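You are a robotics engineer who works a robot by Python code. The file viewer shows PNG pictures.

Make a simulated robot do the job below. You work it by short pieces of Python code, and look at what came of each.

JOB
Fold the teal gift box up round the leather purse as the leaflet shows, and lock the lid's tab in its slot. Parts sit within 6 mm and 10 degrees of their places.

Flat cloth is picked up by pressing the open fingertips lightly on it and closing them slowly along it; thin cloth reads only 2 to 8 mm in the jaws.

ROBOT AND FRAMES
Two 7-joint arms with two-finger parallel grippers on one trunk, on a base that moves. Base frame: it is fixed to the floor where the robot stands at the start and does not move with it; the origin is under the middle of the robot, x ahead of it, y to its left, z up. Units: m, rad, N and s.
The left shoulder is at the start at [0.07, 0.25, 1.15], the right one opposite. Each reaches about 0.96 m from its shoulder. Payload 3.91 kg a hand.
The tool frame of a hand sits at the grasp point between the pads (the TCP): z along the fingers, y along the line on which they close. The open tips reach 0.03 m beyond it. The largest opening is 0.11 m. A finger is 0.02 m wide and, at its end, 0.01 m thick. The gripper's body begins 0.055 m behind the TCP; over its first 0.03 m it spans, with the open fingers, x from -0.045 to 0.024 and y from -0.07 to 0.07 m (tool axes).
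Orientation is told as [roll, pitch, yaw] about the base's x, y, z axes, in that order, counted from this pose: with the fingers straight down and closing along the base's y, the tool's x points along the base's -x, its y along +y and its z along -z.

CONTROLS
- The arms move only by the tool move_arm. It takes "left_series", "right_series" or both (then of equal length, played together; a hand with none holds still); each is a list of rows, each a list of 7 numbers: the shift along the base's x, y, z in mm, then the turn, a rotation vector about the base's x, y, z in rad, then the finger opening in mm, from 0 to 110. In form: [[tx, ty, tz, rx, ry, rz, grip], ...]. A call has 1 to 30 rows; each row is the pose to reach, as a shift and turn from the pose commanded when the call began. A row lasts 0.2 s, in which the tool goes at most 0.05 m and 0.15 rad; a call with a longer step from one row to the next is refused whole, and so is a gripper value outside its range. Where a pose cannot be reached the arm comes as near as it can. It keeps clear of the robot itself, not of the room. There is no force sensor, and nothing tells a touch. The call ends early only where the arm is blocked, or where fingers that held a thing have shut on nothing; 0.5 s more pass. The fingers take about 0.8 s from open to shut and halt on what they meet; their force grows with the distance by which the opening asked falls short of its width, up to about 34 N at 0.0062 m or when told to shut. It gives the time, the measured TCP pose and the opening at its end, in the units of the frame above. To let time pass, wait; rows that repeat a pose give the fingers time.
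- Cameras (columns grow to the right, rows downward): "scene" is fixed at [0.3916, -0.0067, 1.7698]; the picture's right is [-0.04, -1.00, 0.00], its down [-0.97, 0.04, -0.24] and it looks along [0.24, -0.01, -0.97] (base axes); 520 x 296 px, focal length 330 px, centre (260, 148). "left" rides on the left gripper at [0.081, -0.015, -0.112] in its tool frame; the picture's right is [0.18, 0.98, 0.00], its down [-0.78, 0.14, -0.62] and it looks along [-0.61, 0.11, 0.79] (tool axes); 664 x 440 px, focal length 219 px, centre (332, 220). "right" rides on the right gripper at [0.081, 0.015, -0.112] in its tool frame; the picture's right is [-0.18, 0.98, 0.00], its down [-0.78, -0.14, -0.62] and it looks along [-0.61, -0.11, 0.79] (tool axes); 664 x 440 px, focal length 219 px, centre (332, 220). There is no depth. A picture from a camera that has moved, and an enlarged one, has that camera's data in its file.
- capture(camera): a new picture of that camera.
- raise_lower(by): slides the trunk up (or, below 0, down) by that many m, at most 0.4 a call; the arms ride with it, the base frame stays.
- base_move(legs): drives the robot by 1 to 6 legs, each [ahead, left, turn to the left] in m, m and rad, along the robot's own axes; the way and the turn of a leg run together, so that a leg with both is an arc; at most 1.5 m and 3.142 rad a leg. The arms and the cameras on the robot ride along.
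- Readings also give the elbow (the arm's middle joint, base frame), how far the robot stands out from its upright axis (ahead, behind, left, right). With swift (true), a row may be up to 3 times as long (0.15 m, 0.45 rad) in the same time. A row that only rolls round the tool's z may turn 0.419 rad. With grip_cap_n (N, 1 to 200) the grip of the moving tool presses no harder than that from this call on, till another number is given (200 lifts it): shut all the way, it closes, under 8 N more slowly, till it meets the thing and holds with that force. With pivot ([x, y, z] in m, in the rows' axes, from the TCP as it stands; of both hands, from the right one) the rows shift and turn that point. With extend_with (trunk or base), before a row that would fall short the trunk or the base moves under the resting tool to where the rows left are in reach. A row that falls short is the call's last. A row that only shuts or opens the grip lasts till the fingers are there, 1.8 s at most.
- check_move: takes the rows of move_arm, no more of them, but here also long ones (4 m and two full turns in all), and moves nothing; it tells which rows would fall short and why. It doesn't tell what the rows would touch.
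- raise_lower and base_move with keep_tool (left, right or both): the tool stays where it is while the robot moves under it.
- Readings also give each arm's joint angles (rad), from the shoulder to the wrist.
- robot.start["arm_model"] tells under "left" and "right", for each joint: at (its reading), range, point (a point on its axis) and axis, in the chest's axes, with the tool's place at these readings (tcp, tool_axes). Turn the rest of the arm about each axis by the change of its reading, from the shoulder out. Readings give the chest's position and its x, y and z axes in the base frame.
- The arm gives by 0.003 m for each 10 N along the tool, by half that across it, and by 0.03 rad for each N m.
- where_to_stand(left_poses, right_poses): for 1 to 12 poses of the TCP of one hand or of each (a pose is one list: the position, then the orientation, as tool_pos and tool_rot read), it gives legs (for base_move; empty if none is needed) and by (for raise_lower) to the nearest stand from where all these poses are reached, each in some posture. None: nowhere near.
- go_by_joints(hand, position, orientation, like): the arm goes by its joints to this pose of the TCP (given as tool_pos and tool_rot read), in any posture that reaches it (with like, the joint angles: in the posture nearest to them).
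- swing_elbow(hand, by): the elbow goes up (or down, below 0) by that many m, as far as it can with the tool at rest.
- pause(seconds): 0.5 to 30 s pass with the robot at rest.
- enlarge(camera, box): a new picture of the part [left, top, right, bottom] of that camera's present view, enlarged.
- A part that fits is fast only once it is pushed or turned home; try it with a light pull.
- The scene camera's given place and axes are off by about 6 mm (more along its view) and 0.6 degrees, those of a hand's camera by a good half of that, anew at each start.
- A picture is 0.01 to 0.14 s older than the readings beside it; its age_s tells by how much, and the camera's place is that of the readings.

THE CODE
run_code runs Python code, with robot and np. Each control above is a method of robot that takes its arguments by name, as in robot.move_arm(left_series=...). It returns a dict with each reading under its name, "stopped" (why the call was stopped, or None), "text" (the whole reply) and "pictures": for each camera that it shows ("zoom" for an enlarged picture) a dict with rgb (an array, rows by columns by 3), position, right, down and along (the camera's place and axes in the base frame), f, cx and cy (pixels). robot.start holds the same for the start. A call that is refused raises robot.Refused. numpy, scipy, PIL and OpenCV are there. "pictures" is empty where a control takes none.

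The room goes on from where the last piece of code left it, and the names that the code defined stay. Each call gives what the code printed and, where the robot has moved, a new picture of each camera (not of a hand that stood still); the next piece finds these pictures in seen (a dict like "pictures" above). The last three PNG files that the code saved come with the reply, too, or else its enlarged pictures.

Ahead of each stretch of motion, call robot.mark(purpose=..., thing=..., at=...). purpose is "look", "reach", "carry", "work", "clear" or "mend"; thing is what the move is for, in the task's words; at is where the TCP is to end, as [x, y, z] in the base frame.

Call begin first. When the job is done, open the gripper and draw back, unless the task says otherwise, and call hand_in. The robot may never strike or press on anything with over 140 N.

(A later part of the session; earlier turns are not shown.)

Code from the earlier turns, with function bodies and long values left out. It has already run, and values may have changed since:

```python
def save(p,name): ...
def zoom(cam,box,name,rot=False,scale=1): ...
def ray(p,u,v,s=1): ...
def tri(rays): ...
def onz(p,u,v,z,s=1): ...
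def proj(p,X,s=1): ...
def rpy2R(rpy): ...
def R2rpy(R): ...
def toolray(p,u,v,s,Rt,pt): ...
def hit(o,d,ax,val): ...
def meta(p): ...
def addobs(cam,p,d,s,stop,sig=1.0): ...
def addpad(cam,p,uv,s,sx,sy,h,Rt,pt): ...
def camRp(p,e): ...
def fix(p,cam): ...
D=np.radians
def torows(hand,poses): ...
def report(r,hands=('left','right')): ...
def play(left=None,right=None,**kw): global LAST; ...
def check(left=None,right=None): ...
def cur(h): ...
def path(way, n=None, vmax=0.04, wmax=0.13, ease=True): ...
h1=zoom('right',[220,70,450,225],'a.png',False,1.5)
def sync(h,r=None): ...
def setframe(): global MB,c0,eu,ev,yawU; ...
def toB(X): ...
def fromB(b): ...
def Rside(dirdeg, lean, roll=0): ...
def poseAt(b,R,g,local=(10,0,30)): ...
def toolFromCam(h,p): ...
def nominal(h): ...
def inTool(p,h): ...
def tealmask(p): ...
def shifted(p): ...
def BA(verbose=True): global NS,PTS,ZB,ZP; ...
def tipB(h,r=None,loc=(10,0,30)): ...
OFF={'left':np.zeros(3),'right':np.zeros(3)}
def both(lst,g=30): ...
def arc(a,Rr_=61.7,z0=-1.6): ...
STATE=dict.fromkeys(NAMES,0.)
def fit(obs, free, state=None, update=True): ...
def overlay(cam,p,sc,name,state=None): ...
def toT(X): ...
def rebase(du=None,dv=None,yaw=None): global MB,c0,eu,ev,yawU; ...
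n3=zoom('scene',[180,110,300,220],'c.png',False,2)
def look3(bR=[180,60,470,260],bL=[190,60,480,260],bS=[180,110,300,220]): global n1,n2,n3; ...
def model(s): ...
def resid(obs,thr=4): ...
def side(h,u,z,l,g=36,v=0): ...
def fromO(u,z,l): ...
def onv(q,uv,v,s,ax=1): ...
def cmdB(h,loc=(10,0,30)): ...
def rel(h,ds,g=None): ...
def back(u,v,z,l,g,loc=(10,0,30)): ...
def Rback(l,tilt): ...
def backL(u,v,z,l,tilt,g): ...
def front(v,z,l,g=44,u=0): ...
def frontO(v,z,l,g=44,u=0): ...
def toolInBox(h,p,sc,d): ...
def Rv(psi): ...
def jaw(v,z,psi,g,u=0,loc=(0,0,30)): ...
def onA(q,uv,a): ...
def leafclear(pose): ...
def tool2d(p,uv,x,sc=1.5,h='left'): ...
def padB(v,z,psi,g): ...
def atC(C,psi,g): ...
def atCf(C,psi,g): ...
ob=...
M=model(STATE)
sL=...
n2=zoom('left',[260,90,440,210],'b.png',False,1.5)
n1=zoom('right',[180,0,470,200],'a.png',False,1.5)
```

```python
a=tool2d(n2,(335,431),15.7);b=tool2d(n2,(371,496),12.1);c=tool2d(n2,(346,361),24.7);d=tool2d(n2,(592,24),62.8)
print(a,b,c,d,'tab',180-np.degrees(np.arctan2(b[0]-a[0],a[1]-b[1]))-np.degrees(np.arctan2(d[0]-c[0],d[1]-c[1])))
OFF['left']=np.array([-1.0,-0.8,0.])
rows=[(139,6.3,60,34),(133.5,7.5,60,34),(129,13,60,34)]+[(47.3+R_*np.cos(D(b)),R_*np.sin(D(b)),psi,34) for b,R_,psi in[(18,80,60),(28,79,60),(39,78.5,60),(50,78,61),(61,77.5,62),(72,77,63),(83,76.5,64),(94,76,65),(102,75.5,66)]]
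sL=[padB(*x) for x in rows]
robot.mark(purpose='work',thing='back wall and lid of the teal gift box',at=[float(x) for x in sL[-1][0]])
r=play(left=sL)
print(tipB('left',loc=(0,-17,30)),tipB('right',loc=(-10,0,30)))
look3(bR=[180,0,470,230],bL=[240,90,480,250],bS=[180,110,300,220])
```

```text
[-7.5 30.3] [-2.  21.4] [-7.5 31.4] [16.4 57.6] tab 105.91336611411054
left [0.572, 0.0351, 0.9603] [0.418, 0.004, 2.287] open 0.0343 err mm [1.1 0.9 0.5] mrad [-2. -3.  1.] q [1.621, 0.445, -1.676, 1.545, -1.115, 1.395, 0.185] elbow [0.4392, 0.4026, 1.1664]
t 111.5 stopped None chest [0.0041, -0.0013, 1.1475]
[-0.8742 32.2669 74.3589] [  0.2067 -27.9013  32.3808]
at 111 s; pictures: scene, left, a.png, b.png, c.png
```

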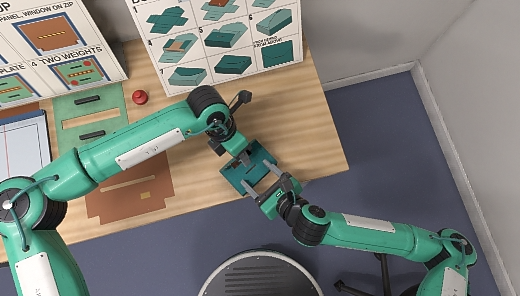

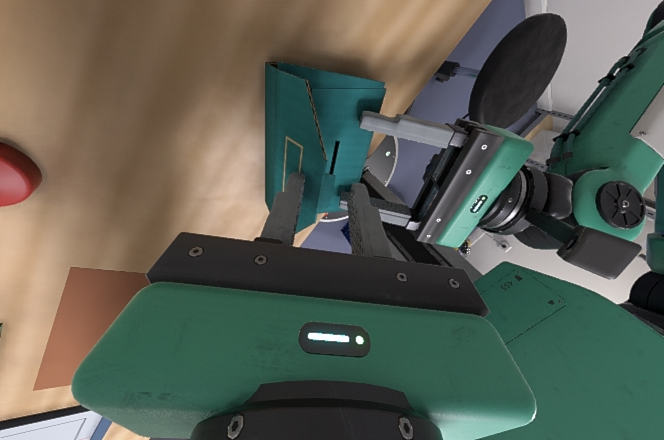

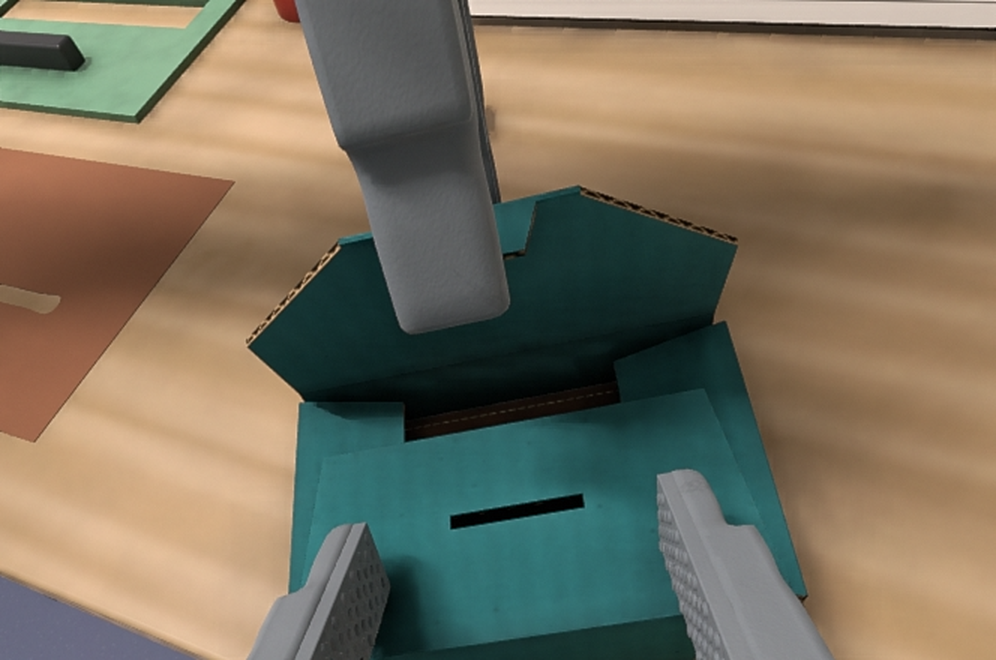

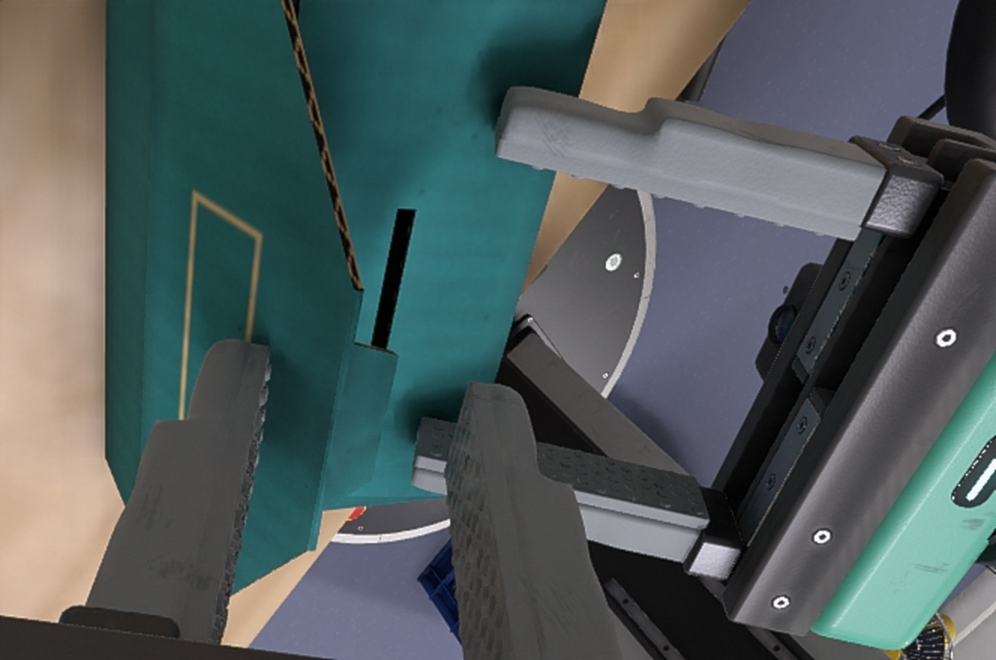

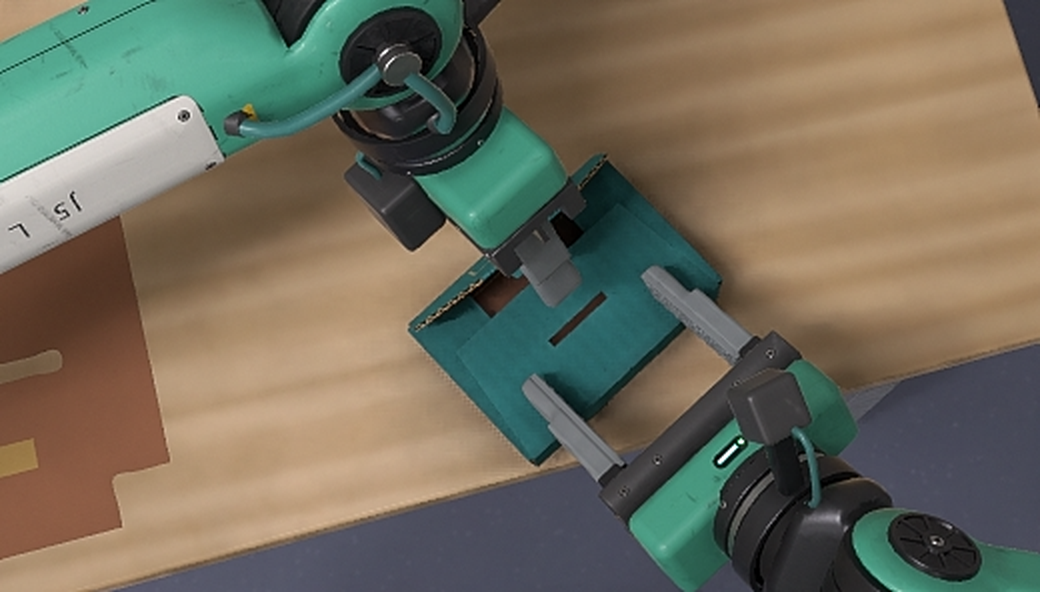

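```python
STATE.update(B1=88,B2=25,B3=84)
ob=[('right',n1,1.5,{'Bsl':(247,347),'Bsr':(738,245),'B3r':(525,256),'B2l':(339,247),'B2r':(581,193),'L1b':(300,403),'R1b':(725,321),'Fsbl':(450,516),'Fsar':(585,506),'L2b':(404,403),'R2b':(615,361)}),
     ('left',n2,1.5,{'B2r':(363,289),'B3r':(397,354),'Btr':(358,343),'Fsbr':(397,209),'Fsar':(416,209)})]
fit(ob,['du','dv','B1','B2','B3','F1']);rebase()
M=model(STATE)
for k in ['B1r','Btr','B3r','Fsar','Fsbr']: print(k,M[k])
rows=[(24,73,66,32),(17,70,66,28),(10,66,66,24),(3,61,66,18),(-1,56,66,12),(-3,52,66,6),(-3.5,50,66,0)]
sL=[padB(*x) for x in rows]
robot.mark(purpose='work',thing="lid and its tab",at=[float(x) for x in padB(-5,34,70,0)[0]])
r=play(left=sL)
print(tipB('left',loc=(0,0,30)),tipB('right',loc=(-10,0,30)))
look3(bR=[230,90,440,230],bL=[260,110,440,230],bS=[205,140,292,195])
```

```text
{'du': (0.5, 0.7), 'dv': (0.4, 0.9), 'B1': (95.0, 1.8), 'B2': (14.6, 2.6), 'B3': (89.4, 3.3), 'F1': (90.1, 0.8)} rms 0.54 max 1.4
box [0.5515 0.0153 0.8516] 40.99140599148489 [ 0.4562 74.4499 -0.0075]
B1r [63.6    44.3815 33.0715]
Btr [16.5    24.3825 89.0036]
B3r [12.9    14.6499 85.6322]
Fsar [ 18.2    -13.3848  32.1076]
Fsbr [18.2    -8.8864 32.2281]
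left [0.558, 0.0211, 0.9274] [0.421, -0.002, 2.284] open 0.0 err mm [ 1.2 -0.1 -1.6] mrad [ 0.  3. -2.] q [1.58, 0.426, -1.696, 1.569, -1.152, 1.344, 0.213] elbow [0.4413, 0.3949, 1.1478]
t 113.2 stopped None chest [0.0037, -0.0016, 1.1475]
[-0.1902 -3.5128 48.3962] [ -0.1757 -28.5837  32.3808]
at 113 s; pictures: scene, left, a.png, b.png, c.png
```

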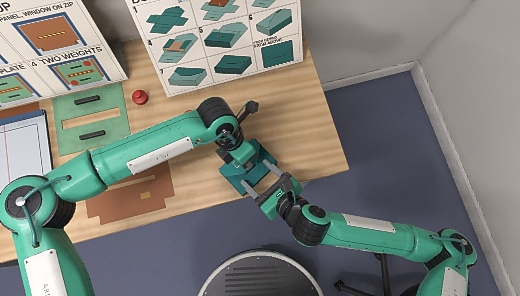

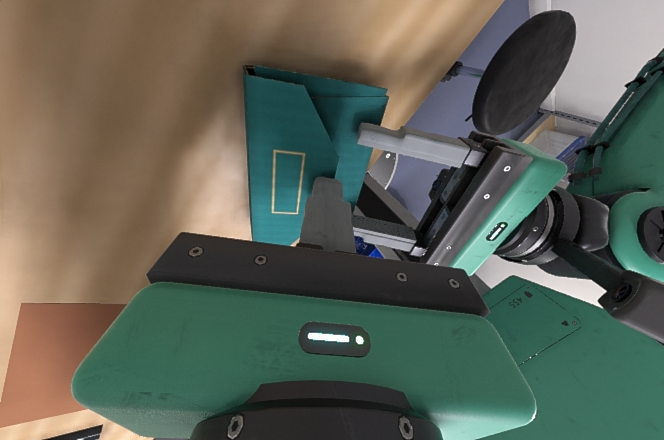

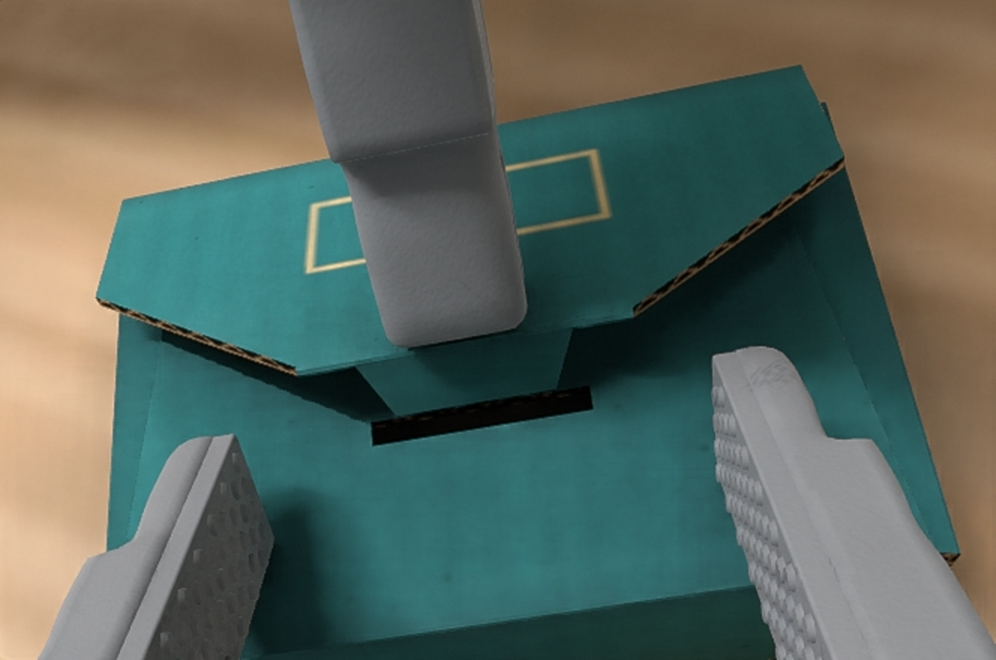

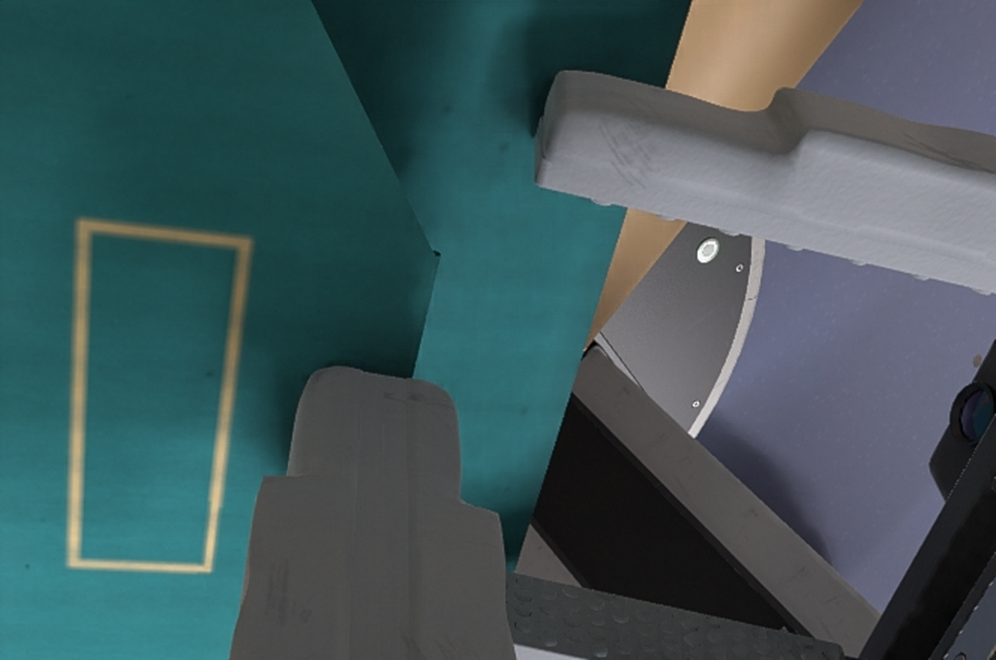

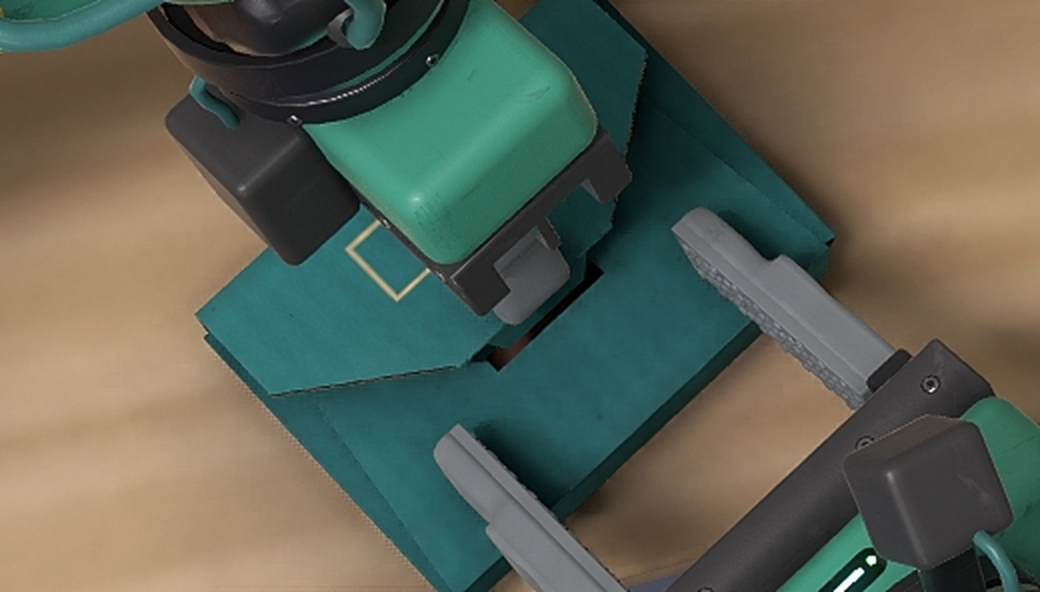

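```python
n2w=zoom('left',[225,50,405,170],'b.png',False,1.5)
t1=zoom('right',[280,135,390,208],'a.png',False,1.5)
STATE.update(B1=85,B2=80,B3=85)
ob=[('right',n1,1.5,{'Bsl':(97,303),'Bsr':(845,163),'B3r':(555,391),'B3l':(397,417),'B2l':(297,376),'B2r':(635,317),'B1l':(123,203),'B1r':(801,70),'R1b':(825,102),'Fsbl':(371,423),'Fsbr':(589,386),'Fsal':(372,446),'Fsar':(593,408),'R1f':(960,554)}),
     ('left',n2,1.5,{'B2r':(438,254)}),
     ('scene',n3,2,{'Bsl':(273,396),'Bsr':(646,52),'B2l':(461,367),'B1l':(197,316),'L1b':(203,336),'R1f':(835,239),'Fsal':(498,372),'Fsar':(604,274)})]
fit(ob,['du','dv','B1','B2','B3','F1'])
M=model(STATE)
for k in ['B1r','Btr','B3r','Fsar','Fsbr']: print(k,M[k])
```

```text
{'du': (-0.3, 0.5), 'dv': (-1.1, 0.6), 'B1': (86.3, 0.6), 'B2': (79.7, 0.9), 'B3': (81.2, 2.8), 'F1': (91.4, 1.1)} rms 0.64 max 2.0
B1r [63.3482 48.3295 33.1306]
Btr [16.2482 -9.3162 47.46  ]
B3r [ 12.6482 -13.301   37.9621]
Fsar [ 17.9482 -13.7763  31.3252]
Fsbr [17.9482 -9.2763 31.343 ]
at 113 s; pictures: b.png, a.png
```

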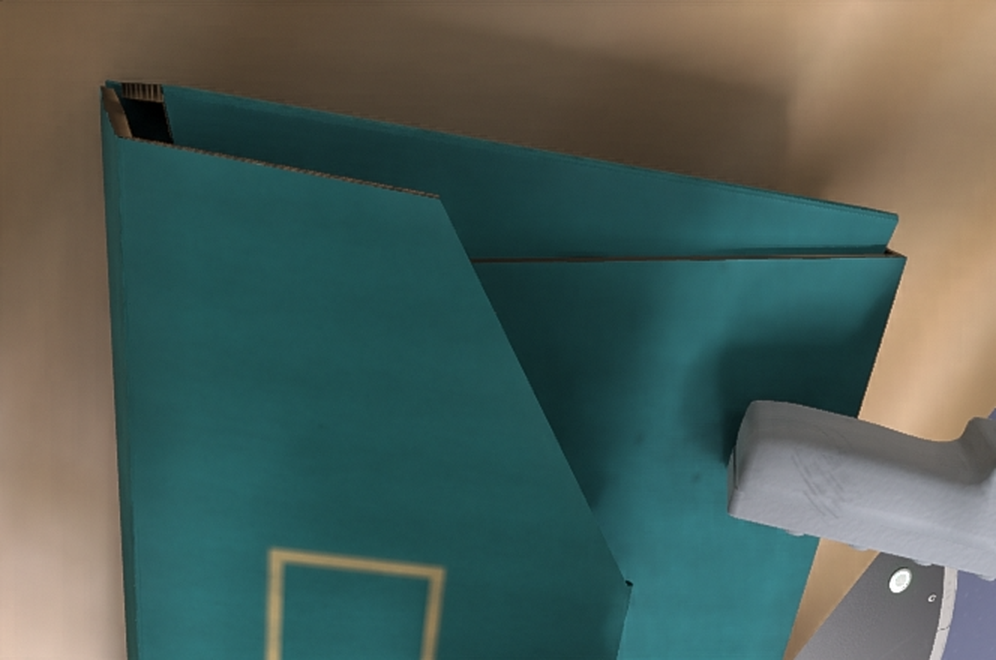

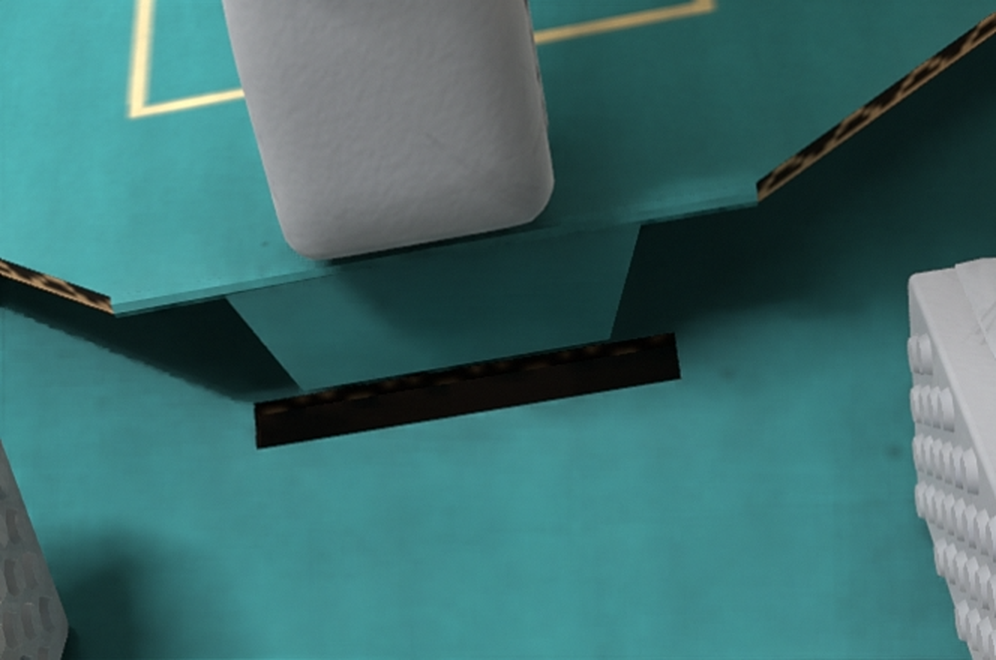

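```python
r=play(left=rel('left',[(0,0.3,-2),(0,0.5,-4.5),(0,0.5,-6.5)]))
print(tipB('left',loc=(0,0,30)),tipB('right',loc=(-10,0,30)))
n2w=zoom('left',[225,50,405,170],'b.png',False,1.5)
t1=zoom('right',[280,135,390,208],'a.png',False,1.5)
```

```text
left [0.5588, 0.0202, 0.922] [0.419, -0.002, 2.285] open 0.0 err mm [ 1.6 -1.3 -0.5] mrad [ 1.  1. -1.] q [1.573, 0.426, -1.7, 1.566, -1.159, 1.337, 0.209] elbow [0.4441, 0.3963, 1.1461]
t 114.3 stopped None chest [0.0038, -0.0017, 1.1475]
[ 1.0261 -3.4446 42.9718] [ -0.1101 -28.5082  32.3808]
at 114 s; pictures: scene, left, b.png, a.png
```

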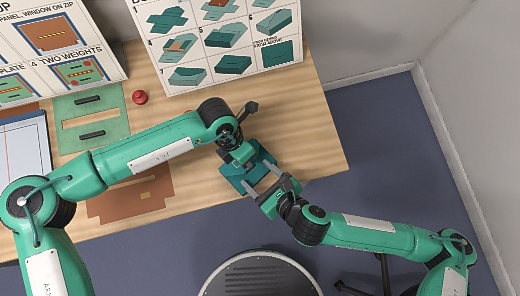

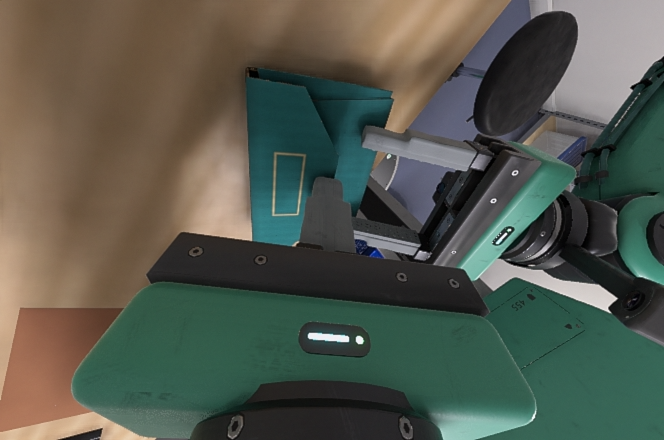

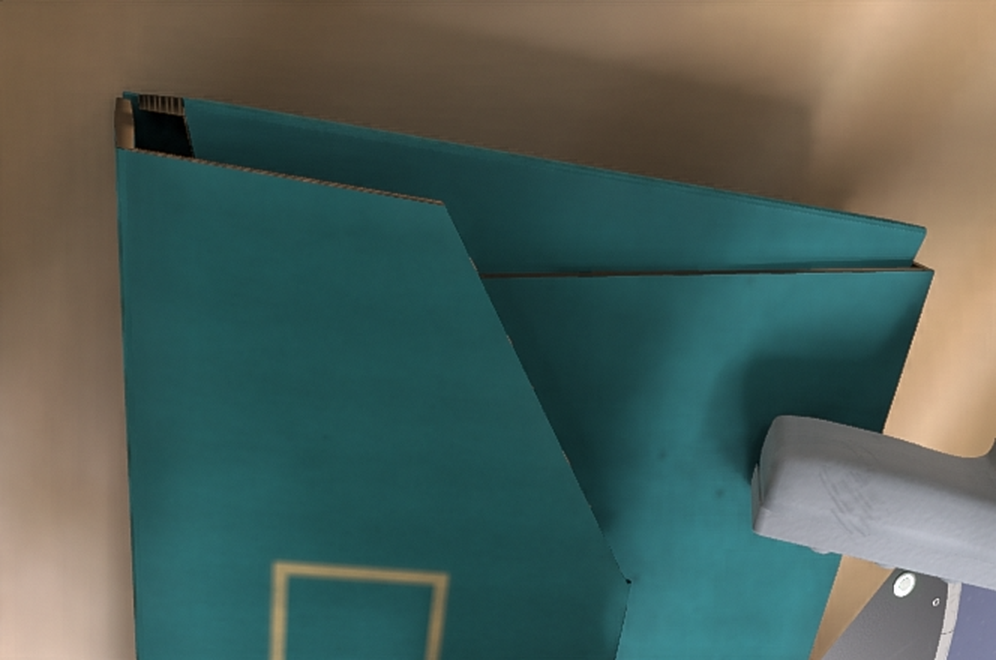

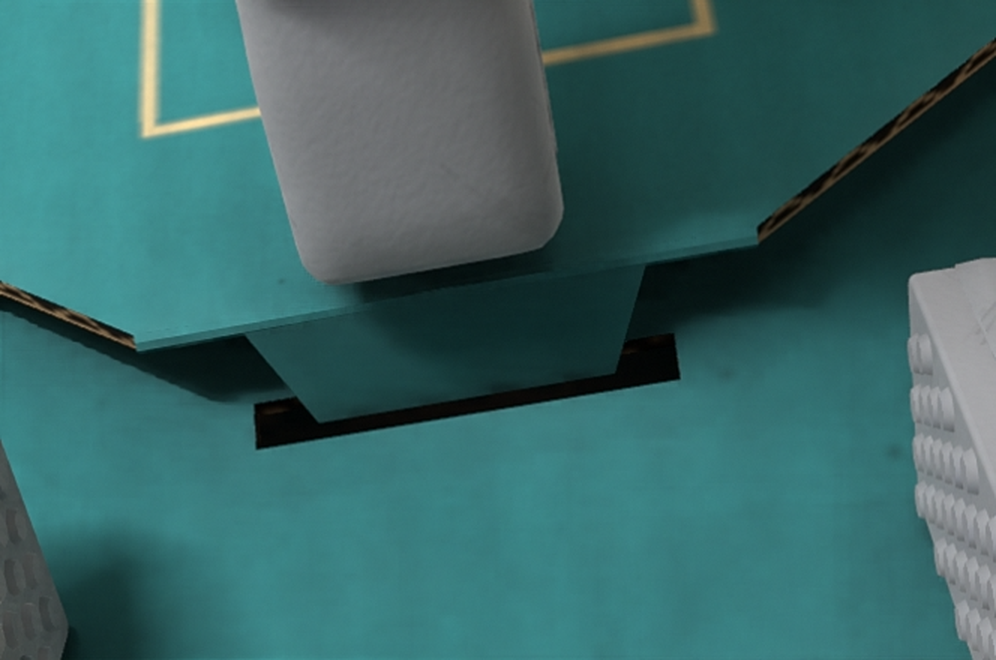

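```python
def fakepic(h,pos,rot,box):
    Rt=rpy2R(rot);M_,o=nominal(h);Rc=Rt@M_;s=min(664/(box[2]-box[0]),440/(box[3]-box[1]))
    return dict(position=np.array(pos)+Rt@o,right=Rc[:,0],down=Rc[:,1],along=Rc[:,2],f=219.3*s,cx=332+(332-(box[0]+box[2])/2)*s,cy=220+(220-(box[1]+box[3])/2)*s)
q=fix(h1,'right');zt_=ZP-0.009
cs=[onz(q,*uv,ZP,1.5) for uv in[(262,177),(616,103),(658,576),(394,615)]];cc=np.mean(cs,0);ax=cs[2]+cs[3]-cs[0]-cs[1];print(np.linalg.norm(ax)/2);ax/=np.linalg.norm(ax)
pul=[float((onz(q,*uv,zt_,1.5)-cc)@ax*1000) for uv in[(342,535),(360,595)]];print('puller',pul)
q=fix(fakepic('left',(0.5772,0.0365,0.9062),(0.007,-0.002,0.707),[190,20,480,220]),'left')
A_,B_=onz(q,192,60,ZB,1.5),onz(q,851,213,ZB,1.5);e=(A_-B_)/np.linalg.norm(A_-B_);m=(A_+B_)/2;print('width',np.linalg.norm(A_-B_))
print('pu',[float((onz(q,*uv,ZB+.0093,1.5)-m)@e*1000)-p for uv,p in zip([(391,162),(291,143)],pul)])
f_=np.cross([0,0,1],e);a_,b_=onz(q,710,242,ZB+.0198,1.5),onz(q,596,586,ZB+.0198,1.5);s1,s2=onz(q,690,293,ZB+.0183,1.5),onz(q,592,581,ZB+.0183,1.5)
print('pv',((s1+s2-a_-b_)/2)@f_*1000,np.linalg.norm(a_-b_),(s2-s1)@f_)
q=fix(fakepic('left',(0.5706,0.0542,0.9482),(-0.002,0.073,0.709),[190,40,480,240]),'left')
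print('t55 pu',(onz(q,660,189,ZB+.0183,1.5)-onz(q,710,118,ZB,1.5))@e*1000+50.3-63.6)
```

```text
0.1010202069193173
puller [31.07134074717802, 49.186188835740765]
width 0.12758925304447036
pu [-4.600553286819746, -4.869519804690718]
pv 4.252819334111654 0.07422968137389496 0.06508080444969919
t55 pu -1.6591043329020039
at 114 s; pictures: none, as the robot has not moved
```

```python
rebase()
robot.mark(purpose='mend',thing='leather purse',at=[float(x) for x in jaw(50,11,88,0,-25)[0]])
OFF['left']=np.array([-1.0,-0.5,0.3])
sL=[jaw(v,z,psi,0,u) for v,z,psi,u in[(-2,48,67,0),(1,57,70,0),(8,68,74,0),(20,80,79,-3),(34,88,84,-8),(42,90,88,-14),(44,78,88,-20),(46,60,88,-25),(50,44,88,-28)]]
r=play(left=sL)
print(tipB('left',loc=(0,0,30)))
look3(bR=[180,0,470,230],bL=[220,40,490,260],bS=[205,140,292,195])
```

```text
box [0.5505 0.0147 0.8516] 40.99140599148489 [ 0.7729 73.3511 -0.0075]
left [0.5721, 0.0703, 0.9258] [0.038, 0.003, 2.288] open 0.0 err mm [ 2.5  0.5 -0.1] mrad [-4.  0.  2.] q [1.703, 0.461, -1.82, 1.717, -1.449, 1.349, 0.37] elbow [0.4339, 0.4106, 1.194]
t 116.5 stopped None chest [0.004, -0.0014, 1.1475]
[-27.6521  51.6384  44.1984]
at 117 s; pictures: scene, left, a.png, b.png, c.png
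```

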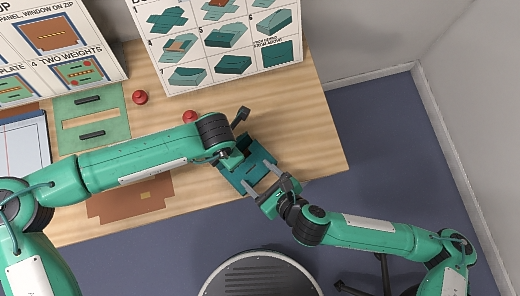

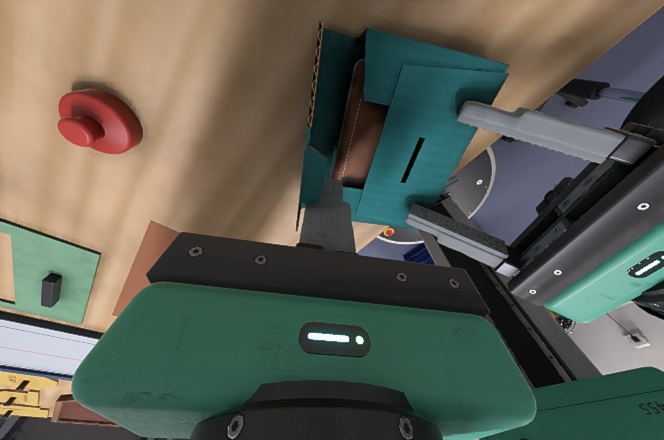

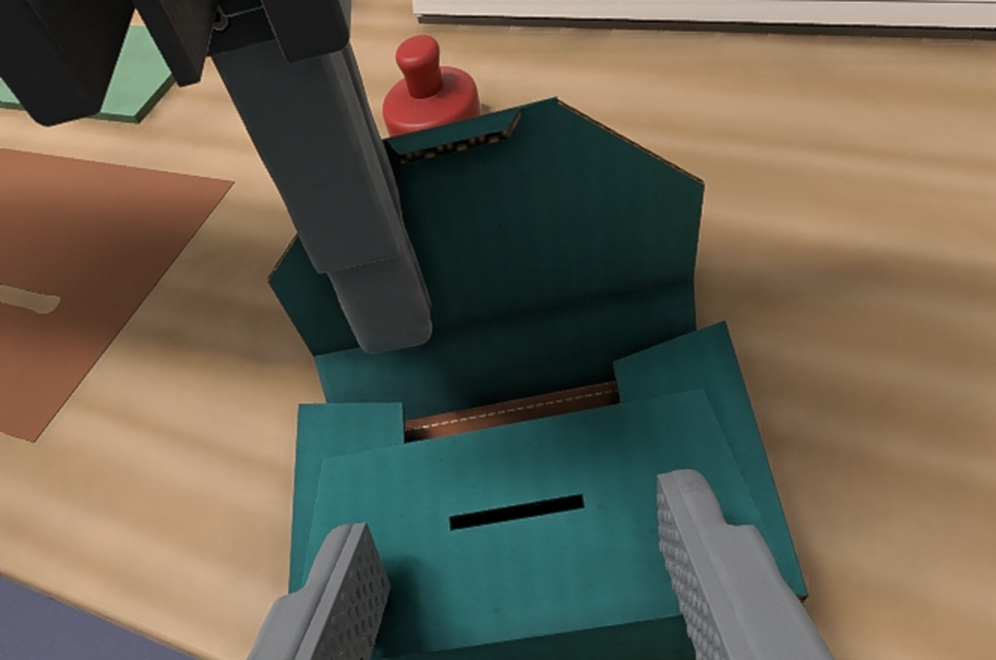

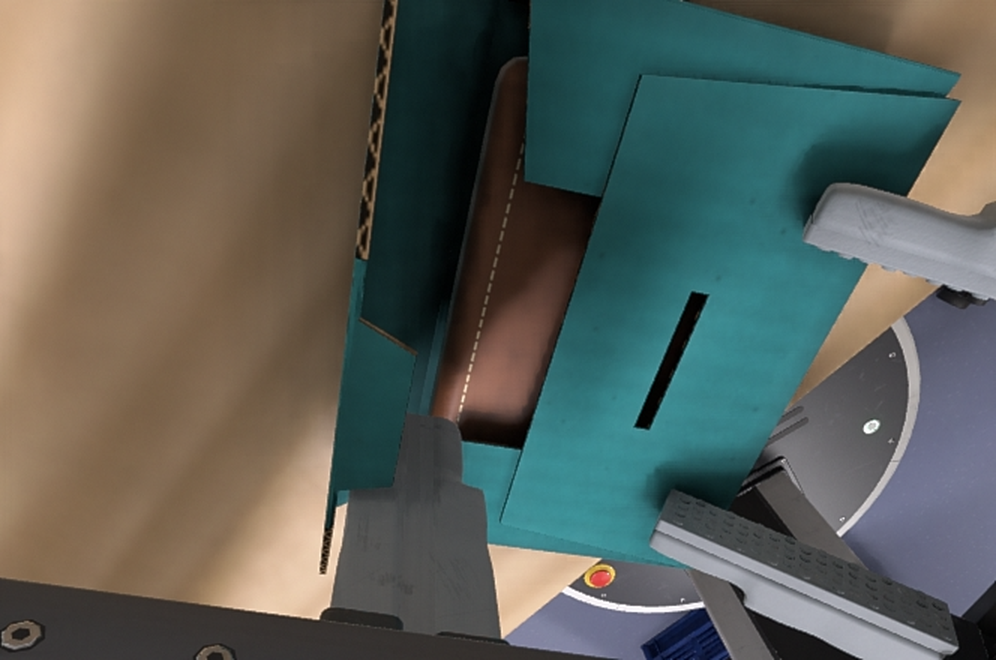

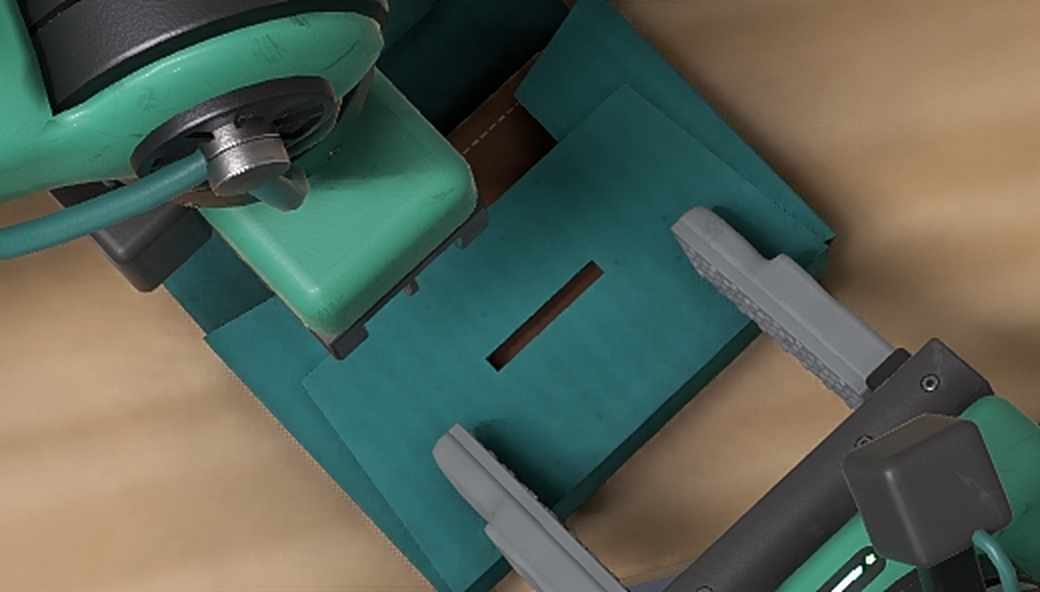

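```python
OFF['left']=np.array([-1.0,-1.2,0.3])
ref=zoom('right',[280,105,390,178],'c.png',False,1.5)
r=play(left=[jaw(v,z,psi,0,u) for v,z,psi,u in[(55,36,86,-31),(57,25,84,-32),(57,16,84,-32),(56,11.5,84,-32),(54.5,11,84,-32)]])
print(tipB('left',loc=(0,0,30)))
n1=zoom('right',[280,105,390,178],'a.png',False,1.5)
n2=zoom('left',[220,20,490,230],'b.png',False,1.5)
```

```text
left [0.574, 0.0771, 0.8929] [0.1, 0.0, 2.288] open 0.0 err mm [2.6 0.4 0.1] mrad [ 3. -4.  2.] q [1.637, 0.482, -1.824, 1.688, -1.442, 1.309, 0.316] elbow [0.4335, 0.421, 1.1684]
t 117.7 stopped None chest [0.0039, -0.0015, 1.1475]
[-31.6252  55.6776  11.4265]
at 118 s; pictures: scene, left, c.png, a.png, b.png
```

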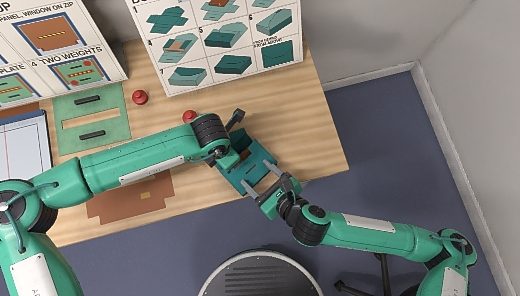

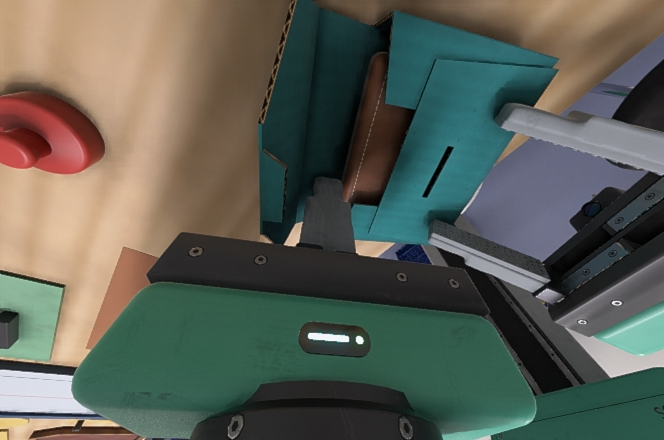

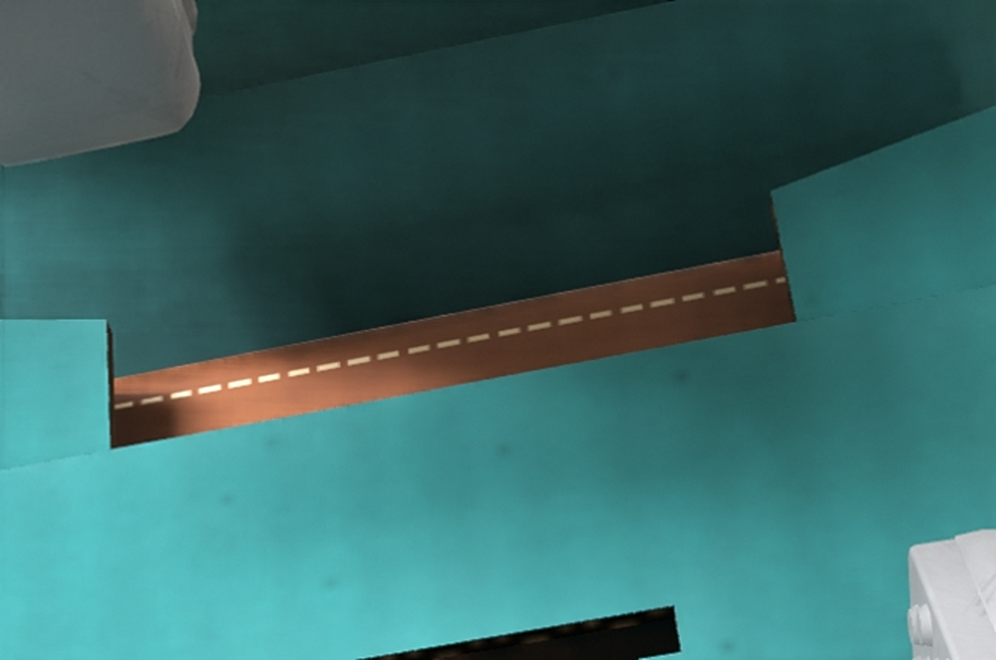

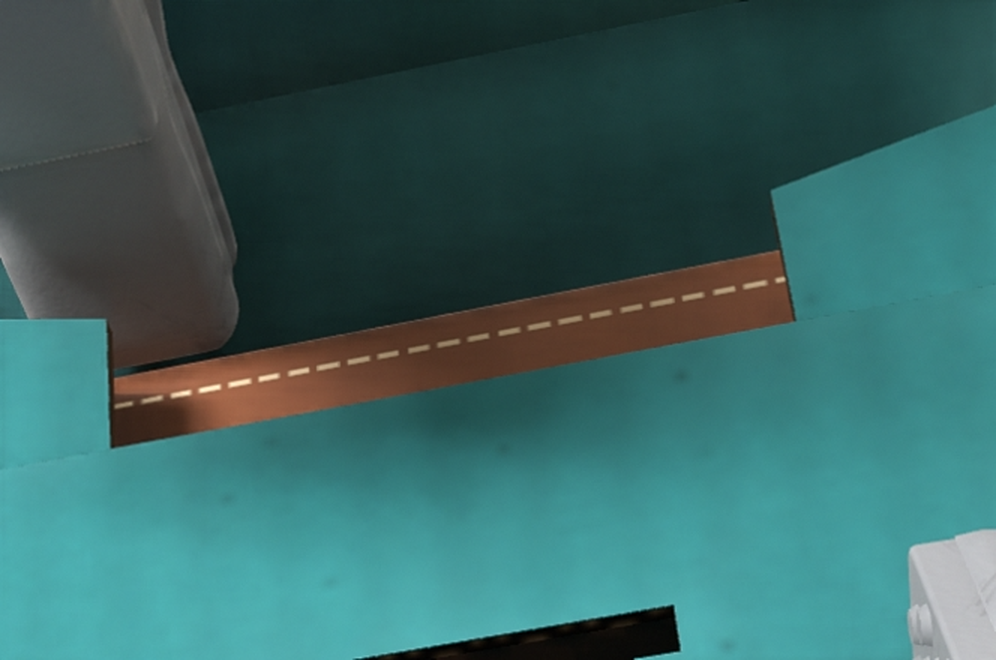

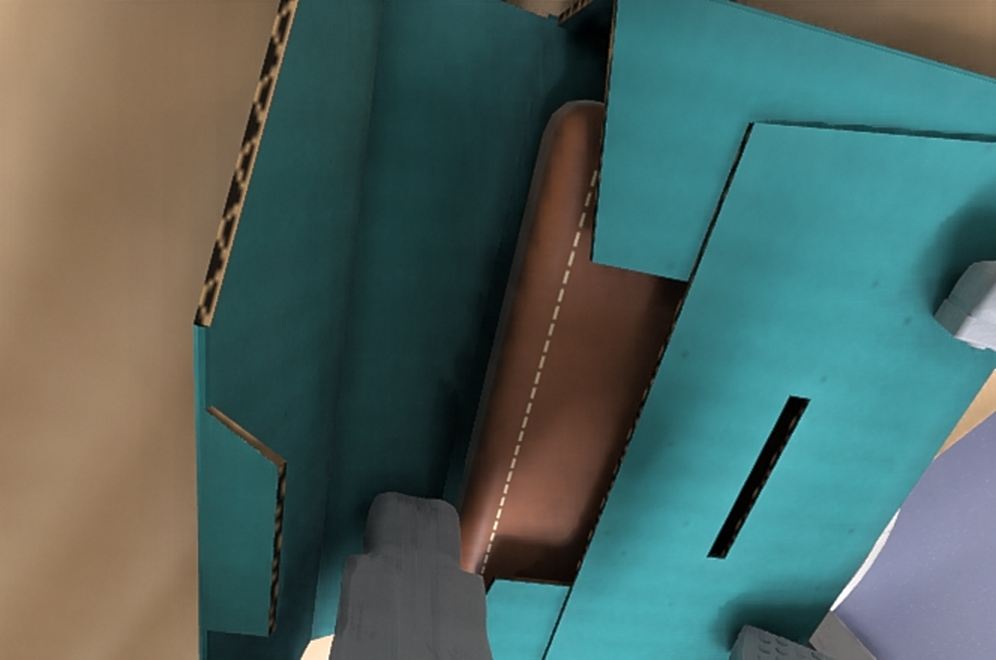

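```python
q=fix(n2,'left');print('purse right end',toB(onz(q,590,101,ZB+.010,1.5)),'corner',toB(onz(q,557,18,ZB,1.5)))
qq=fix(h1,'right');print('half length',(onz(qq,430,84,ZP-.008,1.5)-cc)@ax)
r=play(left=rel('left',[(0,-2,0),(1.5,-4,0),(3.3,-5.8,0)]))
print(tipB('left',loc=(0,0,30)))
n1=zoom('right',[280,105,390,178],'a.png',False,1.5)
n2=zoom('left',[220,5,490,215],'b.png',False,1.5)
```

```text
purse right end [54.0098 38.8295 10.0075] corner [63.9179 45.3385  0.0075]
half length -0.05838751289532441
left [0.5696, 0.0713, 0.8937] [0.104, 0.0, 2.289] open 0.0 err mm [0.4 0.9 0.9] mrad [ 0. -1.  3.] q [1.641, 0.468, -1.833, 1.688, -1.438, 1.299, 0.328] elbow [0.4364, 0.4137, 1.1694]
t 118.8 stopped None chest [0.0034, -0.0003, 1.1483]
[-30.1301  48.4326  12.2387]
at 119 s; pictures: scene, left, a.png, b.png
```

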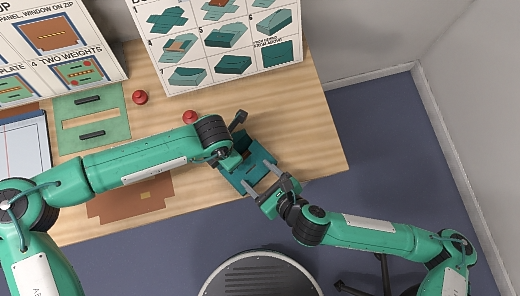

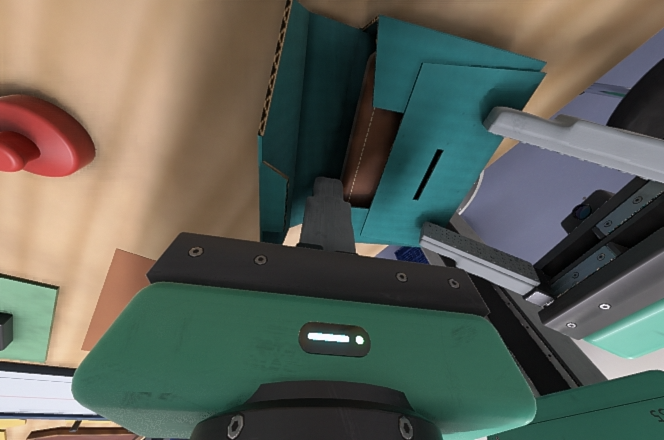

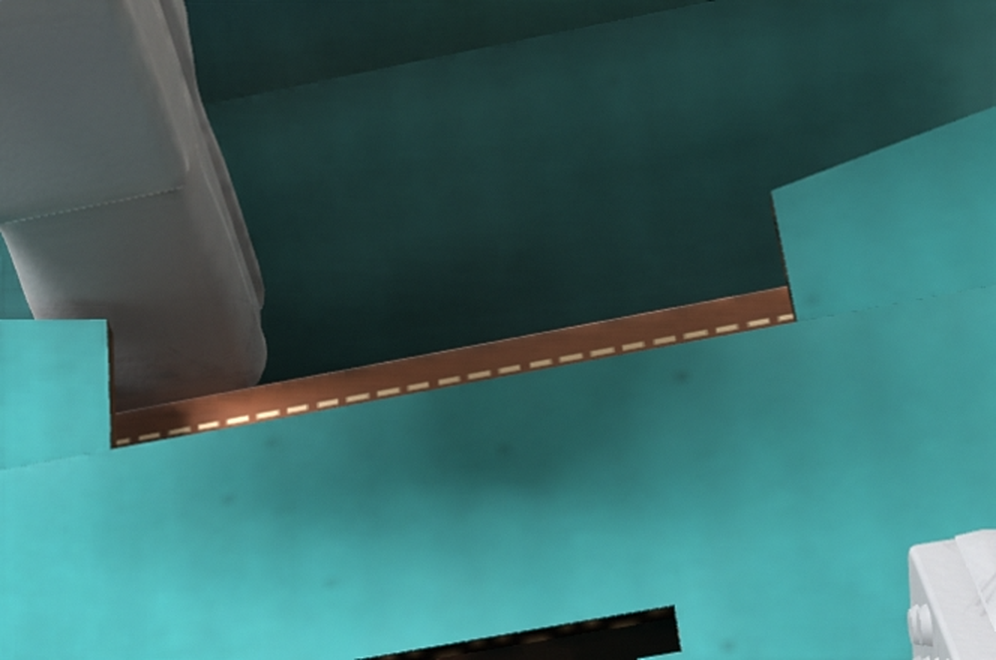

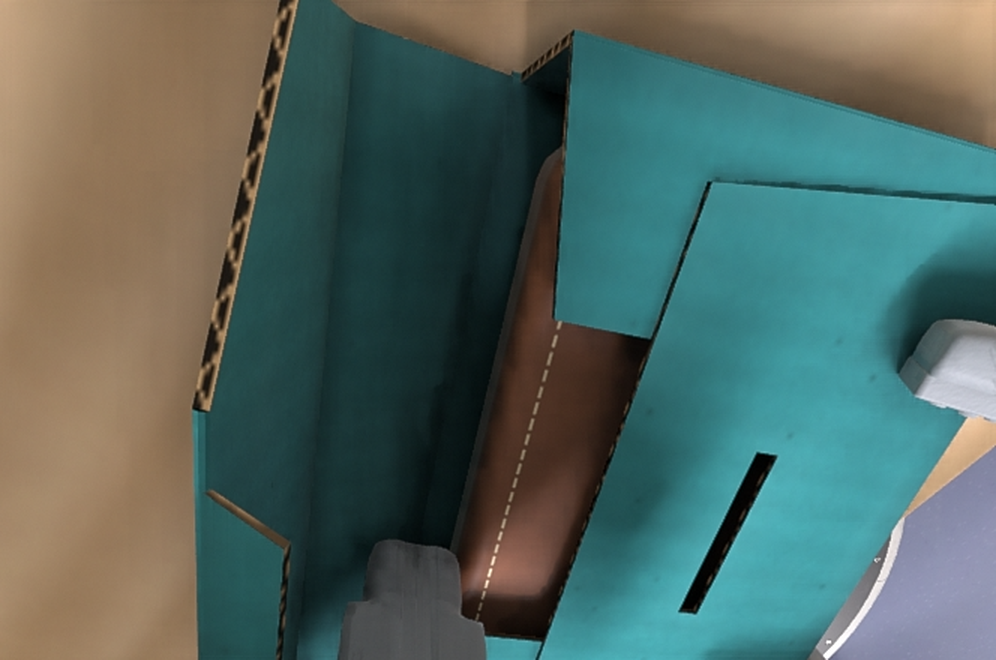

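```python
q=fix(n1,'right');print([toB(onz(q,*uv,ZB+.0183,1.5)) for uv in[(210,390),(756,285),(238,421),(785,319)]])
OFF['left']=np.array([-0.5,-0.3,0.3])
robot.mark(purpose='reach',thing='lid of the teal gift box',at=[float(x) for x in jaw(86,70,70,0)[0]])
sL=[jaw(v,z,psi,0,u) for v,z,psi,u in[(52,14,84,-30),(53,30,84,-30),(52,58,84,-30),(53,84,83,-29),(63,96,79,-21),(81,94,74,-10),(90,82,70,-2),(86,71,68,0)]]
r=play(left=sL)
robot.mark(purpose='work',thing="lid and its tab",at=[float(x) for x in padB(-5,35,66,0)[0]])
sL=[jaw(v,z,66,0) for v,z in[(77,69),(64,72),(51,73),(40,71.5),(30,69.5),(21,66.5),(12,63.5),(4,60),(-1,55),(-2.3,50)]]
r=play(left=sL)
print(tipB('left',loc=(0,0,30)),tipB('right',loc=(-10,0,30)))
n2w=zoom('left',[225,50,405,170],'b.png',False,1.5)
t1=zoom('right',[280,135,390,208],'a.png',False,1.5)
```

```text
[array([-24.6393,  37.1577,  18.3075]), array([31.6753, 37.3278, 18.3075]), array([-21.8941,  32.5204,  18.3075]), array([33.8131, 32.4375, 18.3075])]
left [0.6255, 0.0814, 0.9513] [0.388, -0.001, 2.287] open 0.0 err mm [2.2 2.7 0.6] mrad [-2.  4.  1.] q [1.602, 0.461, -1.676, 1.386, -1.14, 1.466, 0.03] elbow [0.4353, 0.4098, 1.1612]
t 120.8 stopped None chest [0.0035, -0.0002, 1.1484]
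left [0.5596, 0.0215, 0.9309] [0.412, 0.001, 2.287] open 0.0 err mm [2.2 0.1 1.6] mrad [ 4. -6.  1.] q [1.588, 0.428, -1.7, 1.573, -1.154, 1.342, 0.215] elbow [0.4421, 0.3979, 1.1523]
t 123.3 stopped None chest [0.0039, -0.0009, 1.1486]
[ 0.928  -0.6805 51.7869] [  0.1417 -27.3928  32.3808]
at 123 s; pictures: scene, left, b.png, a.png
```

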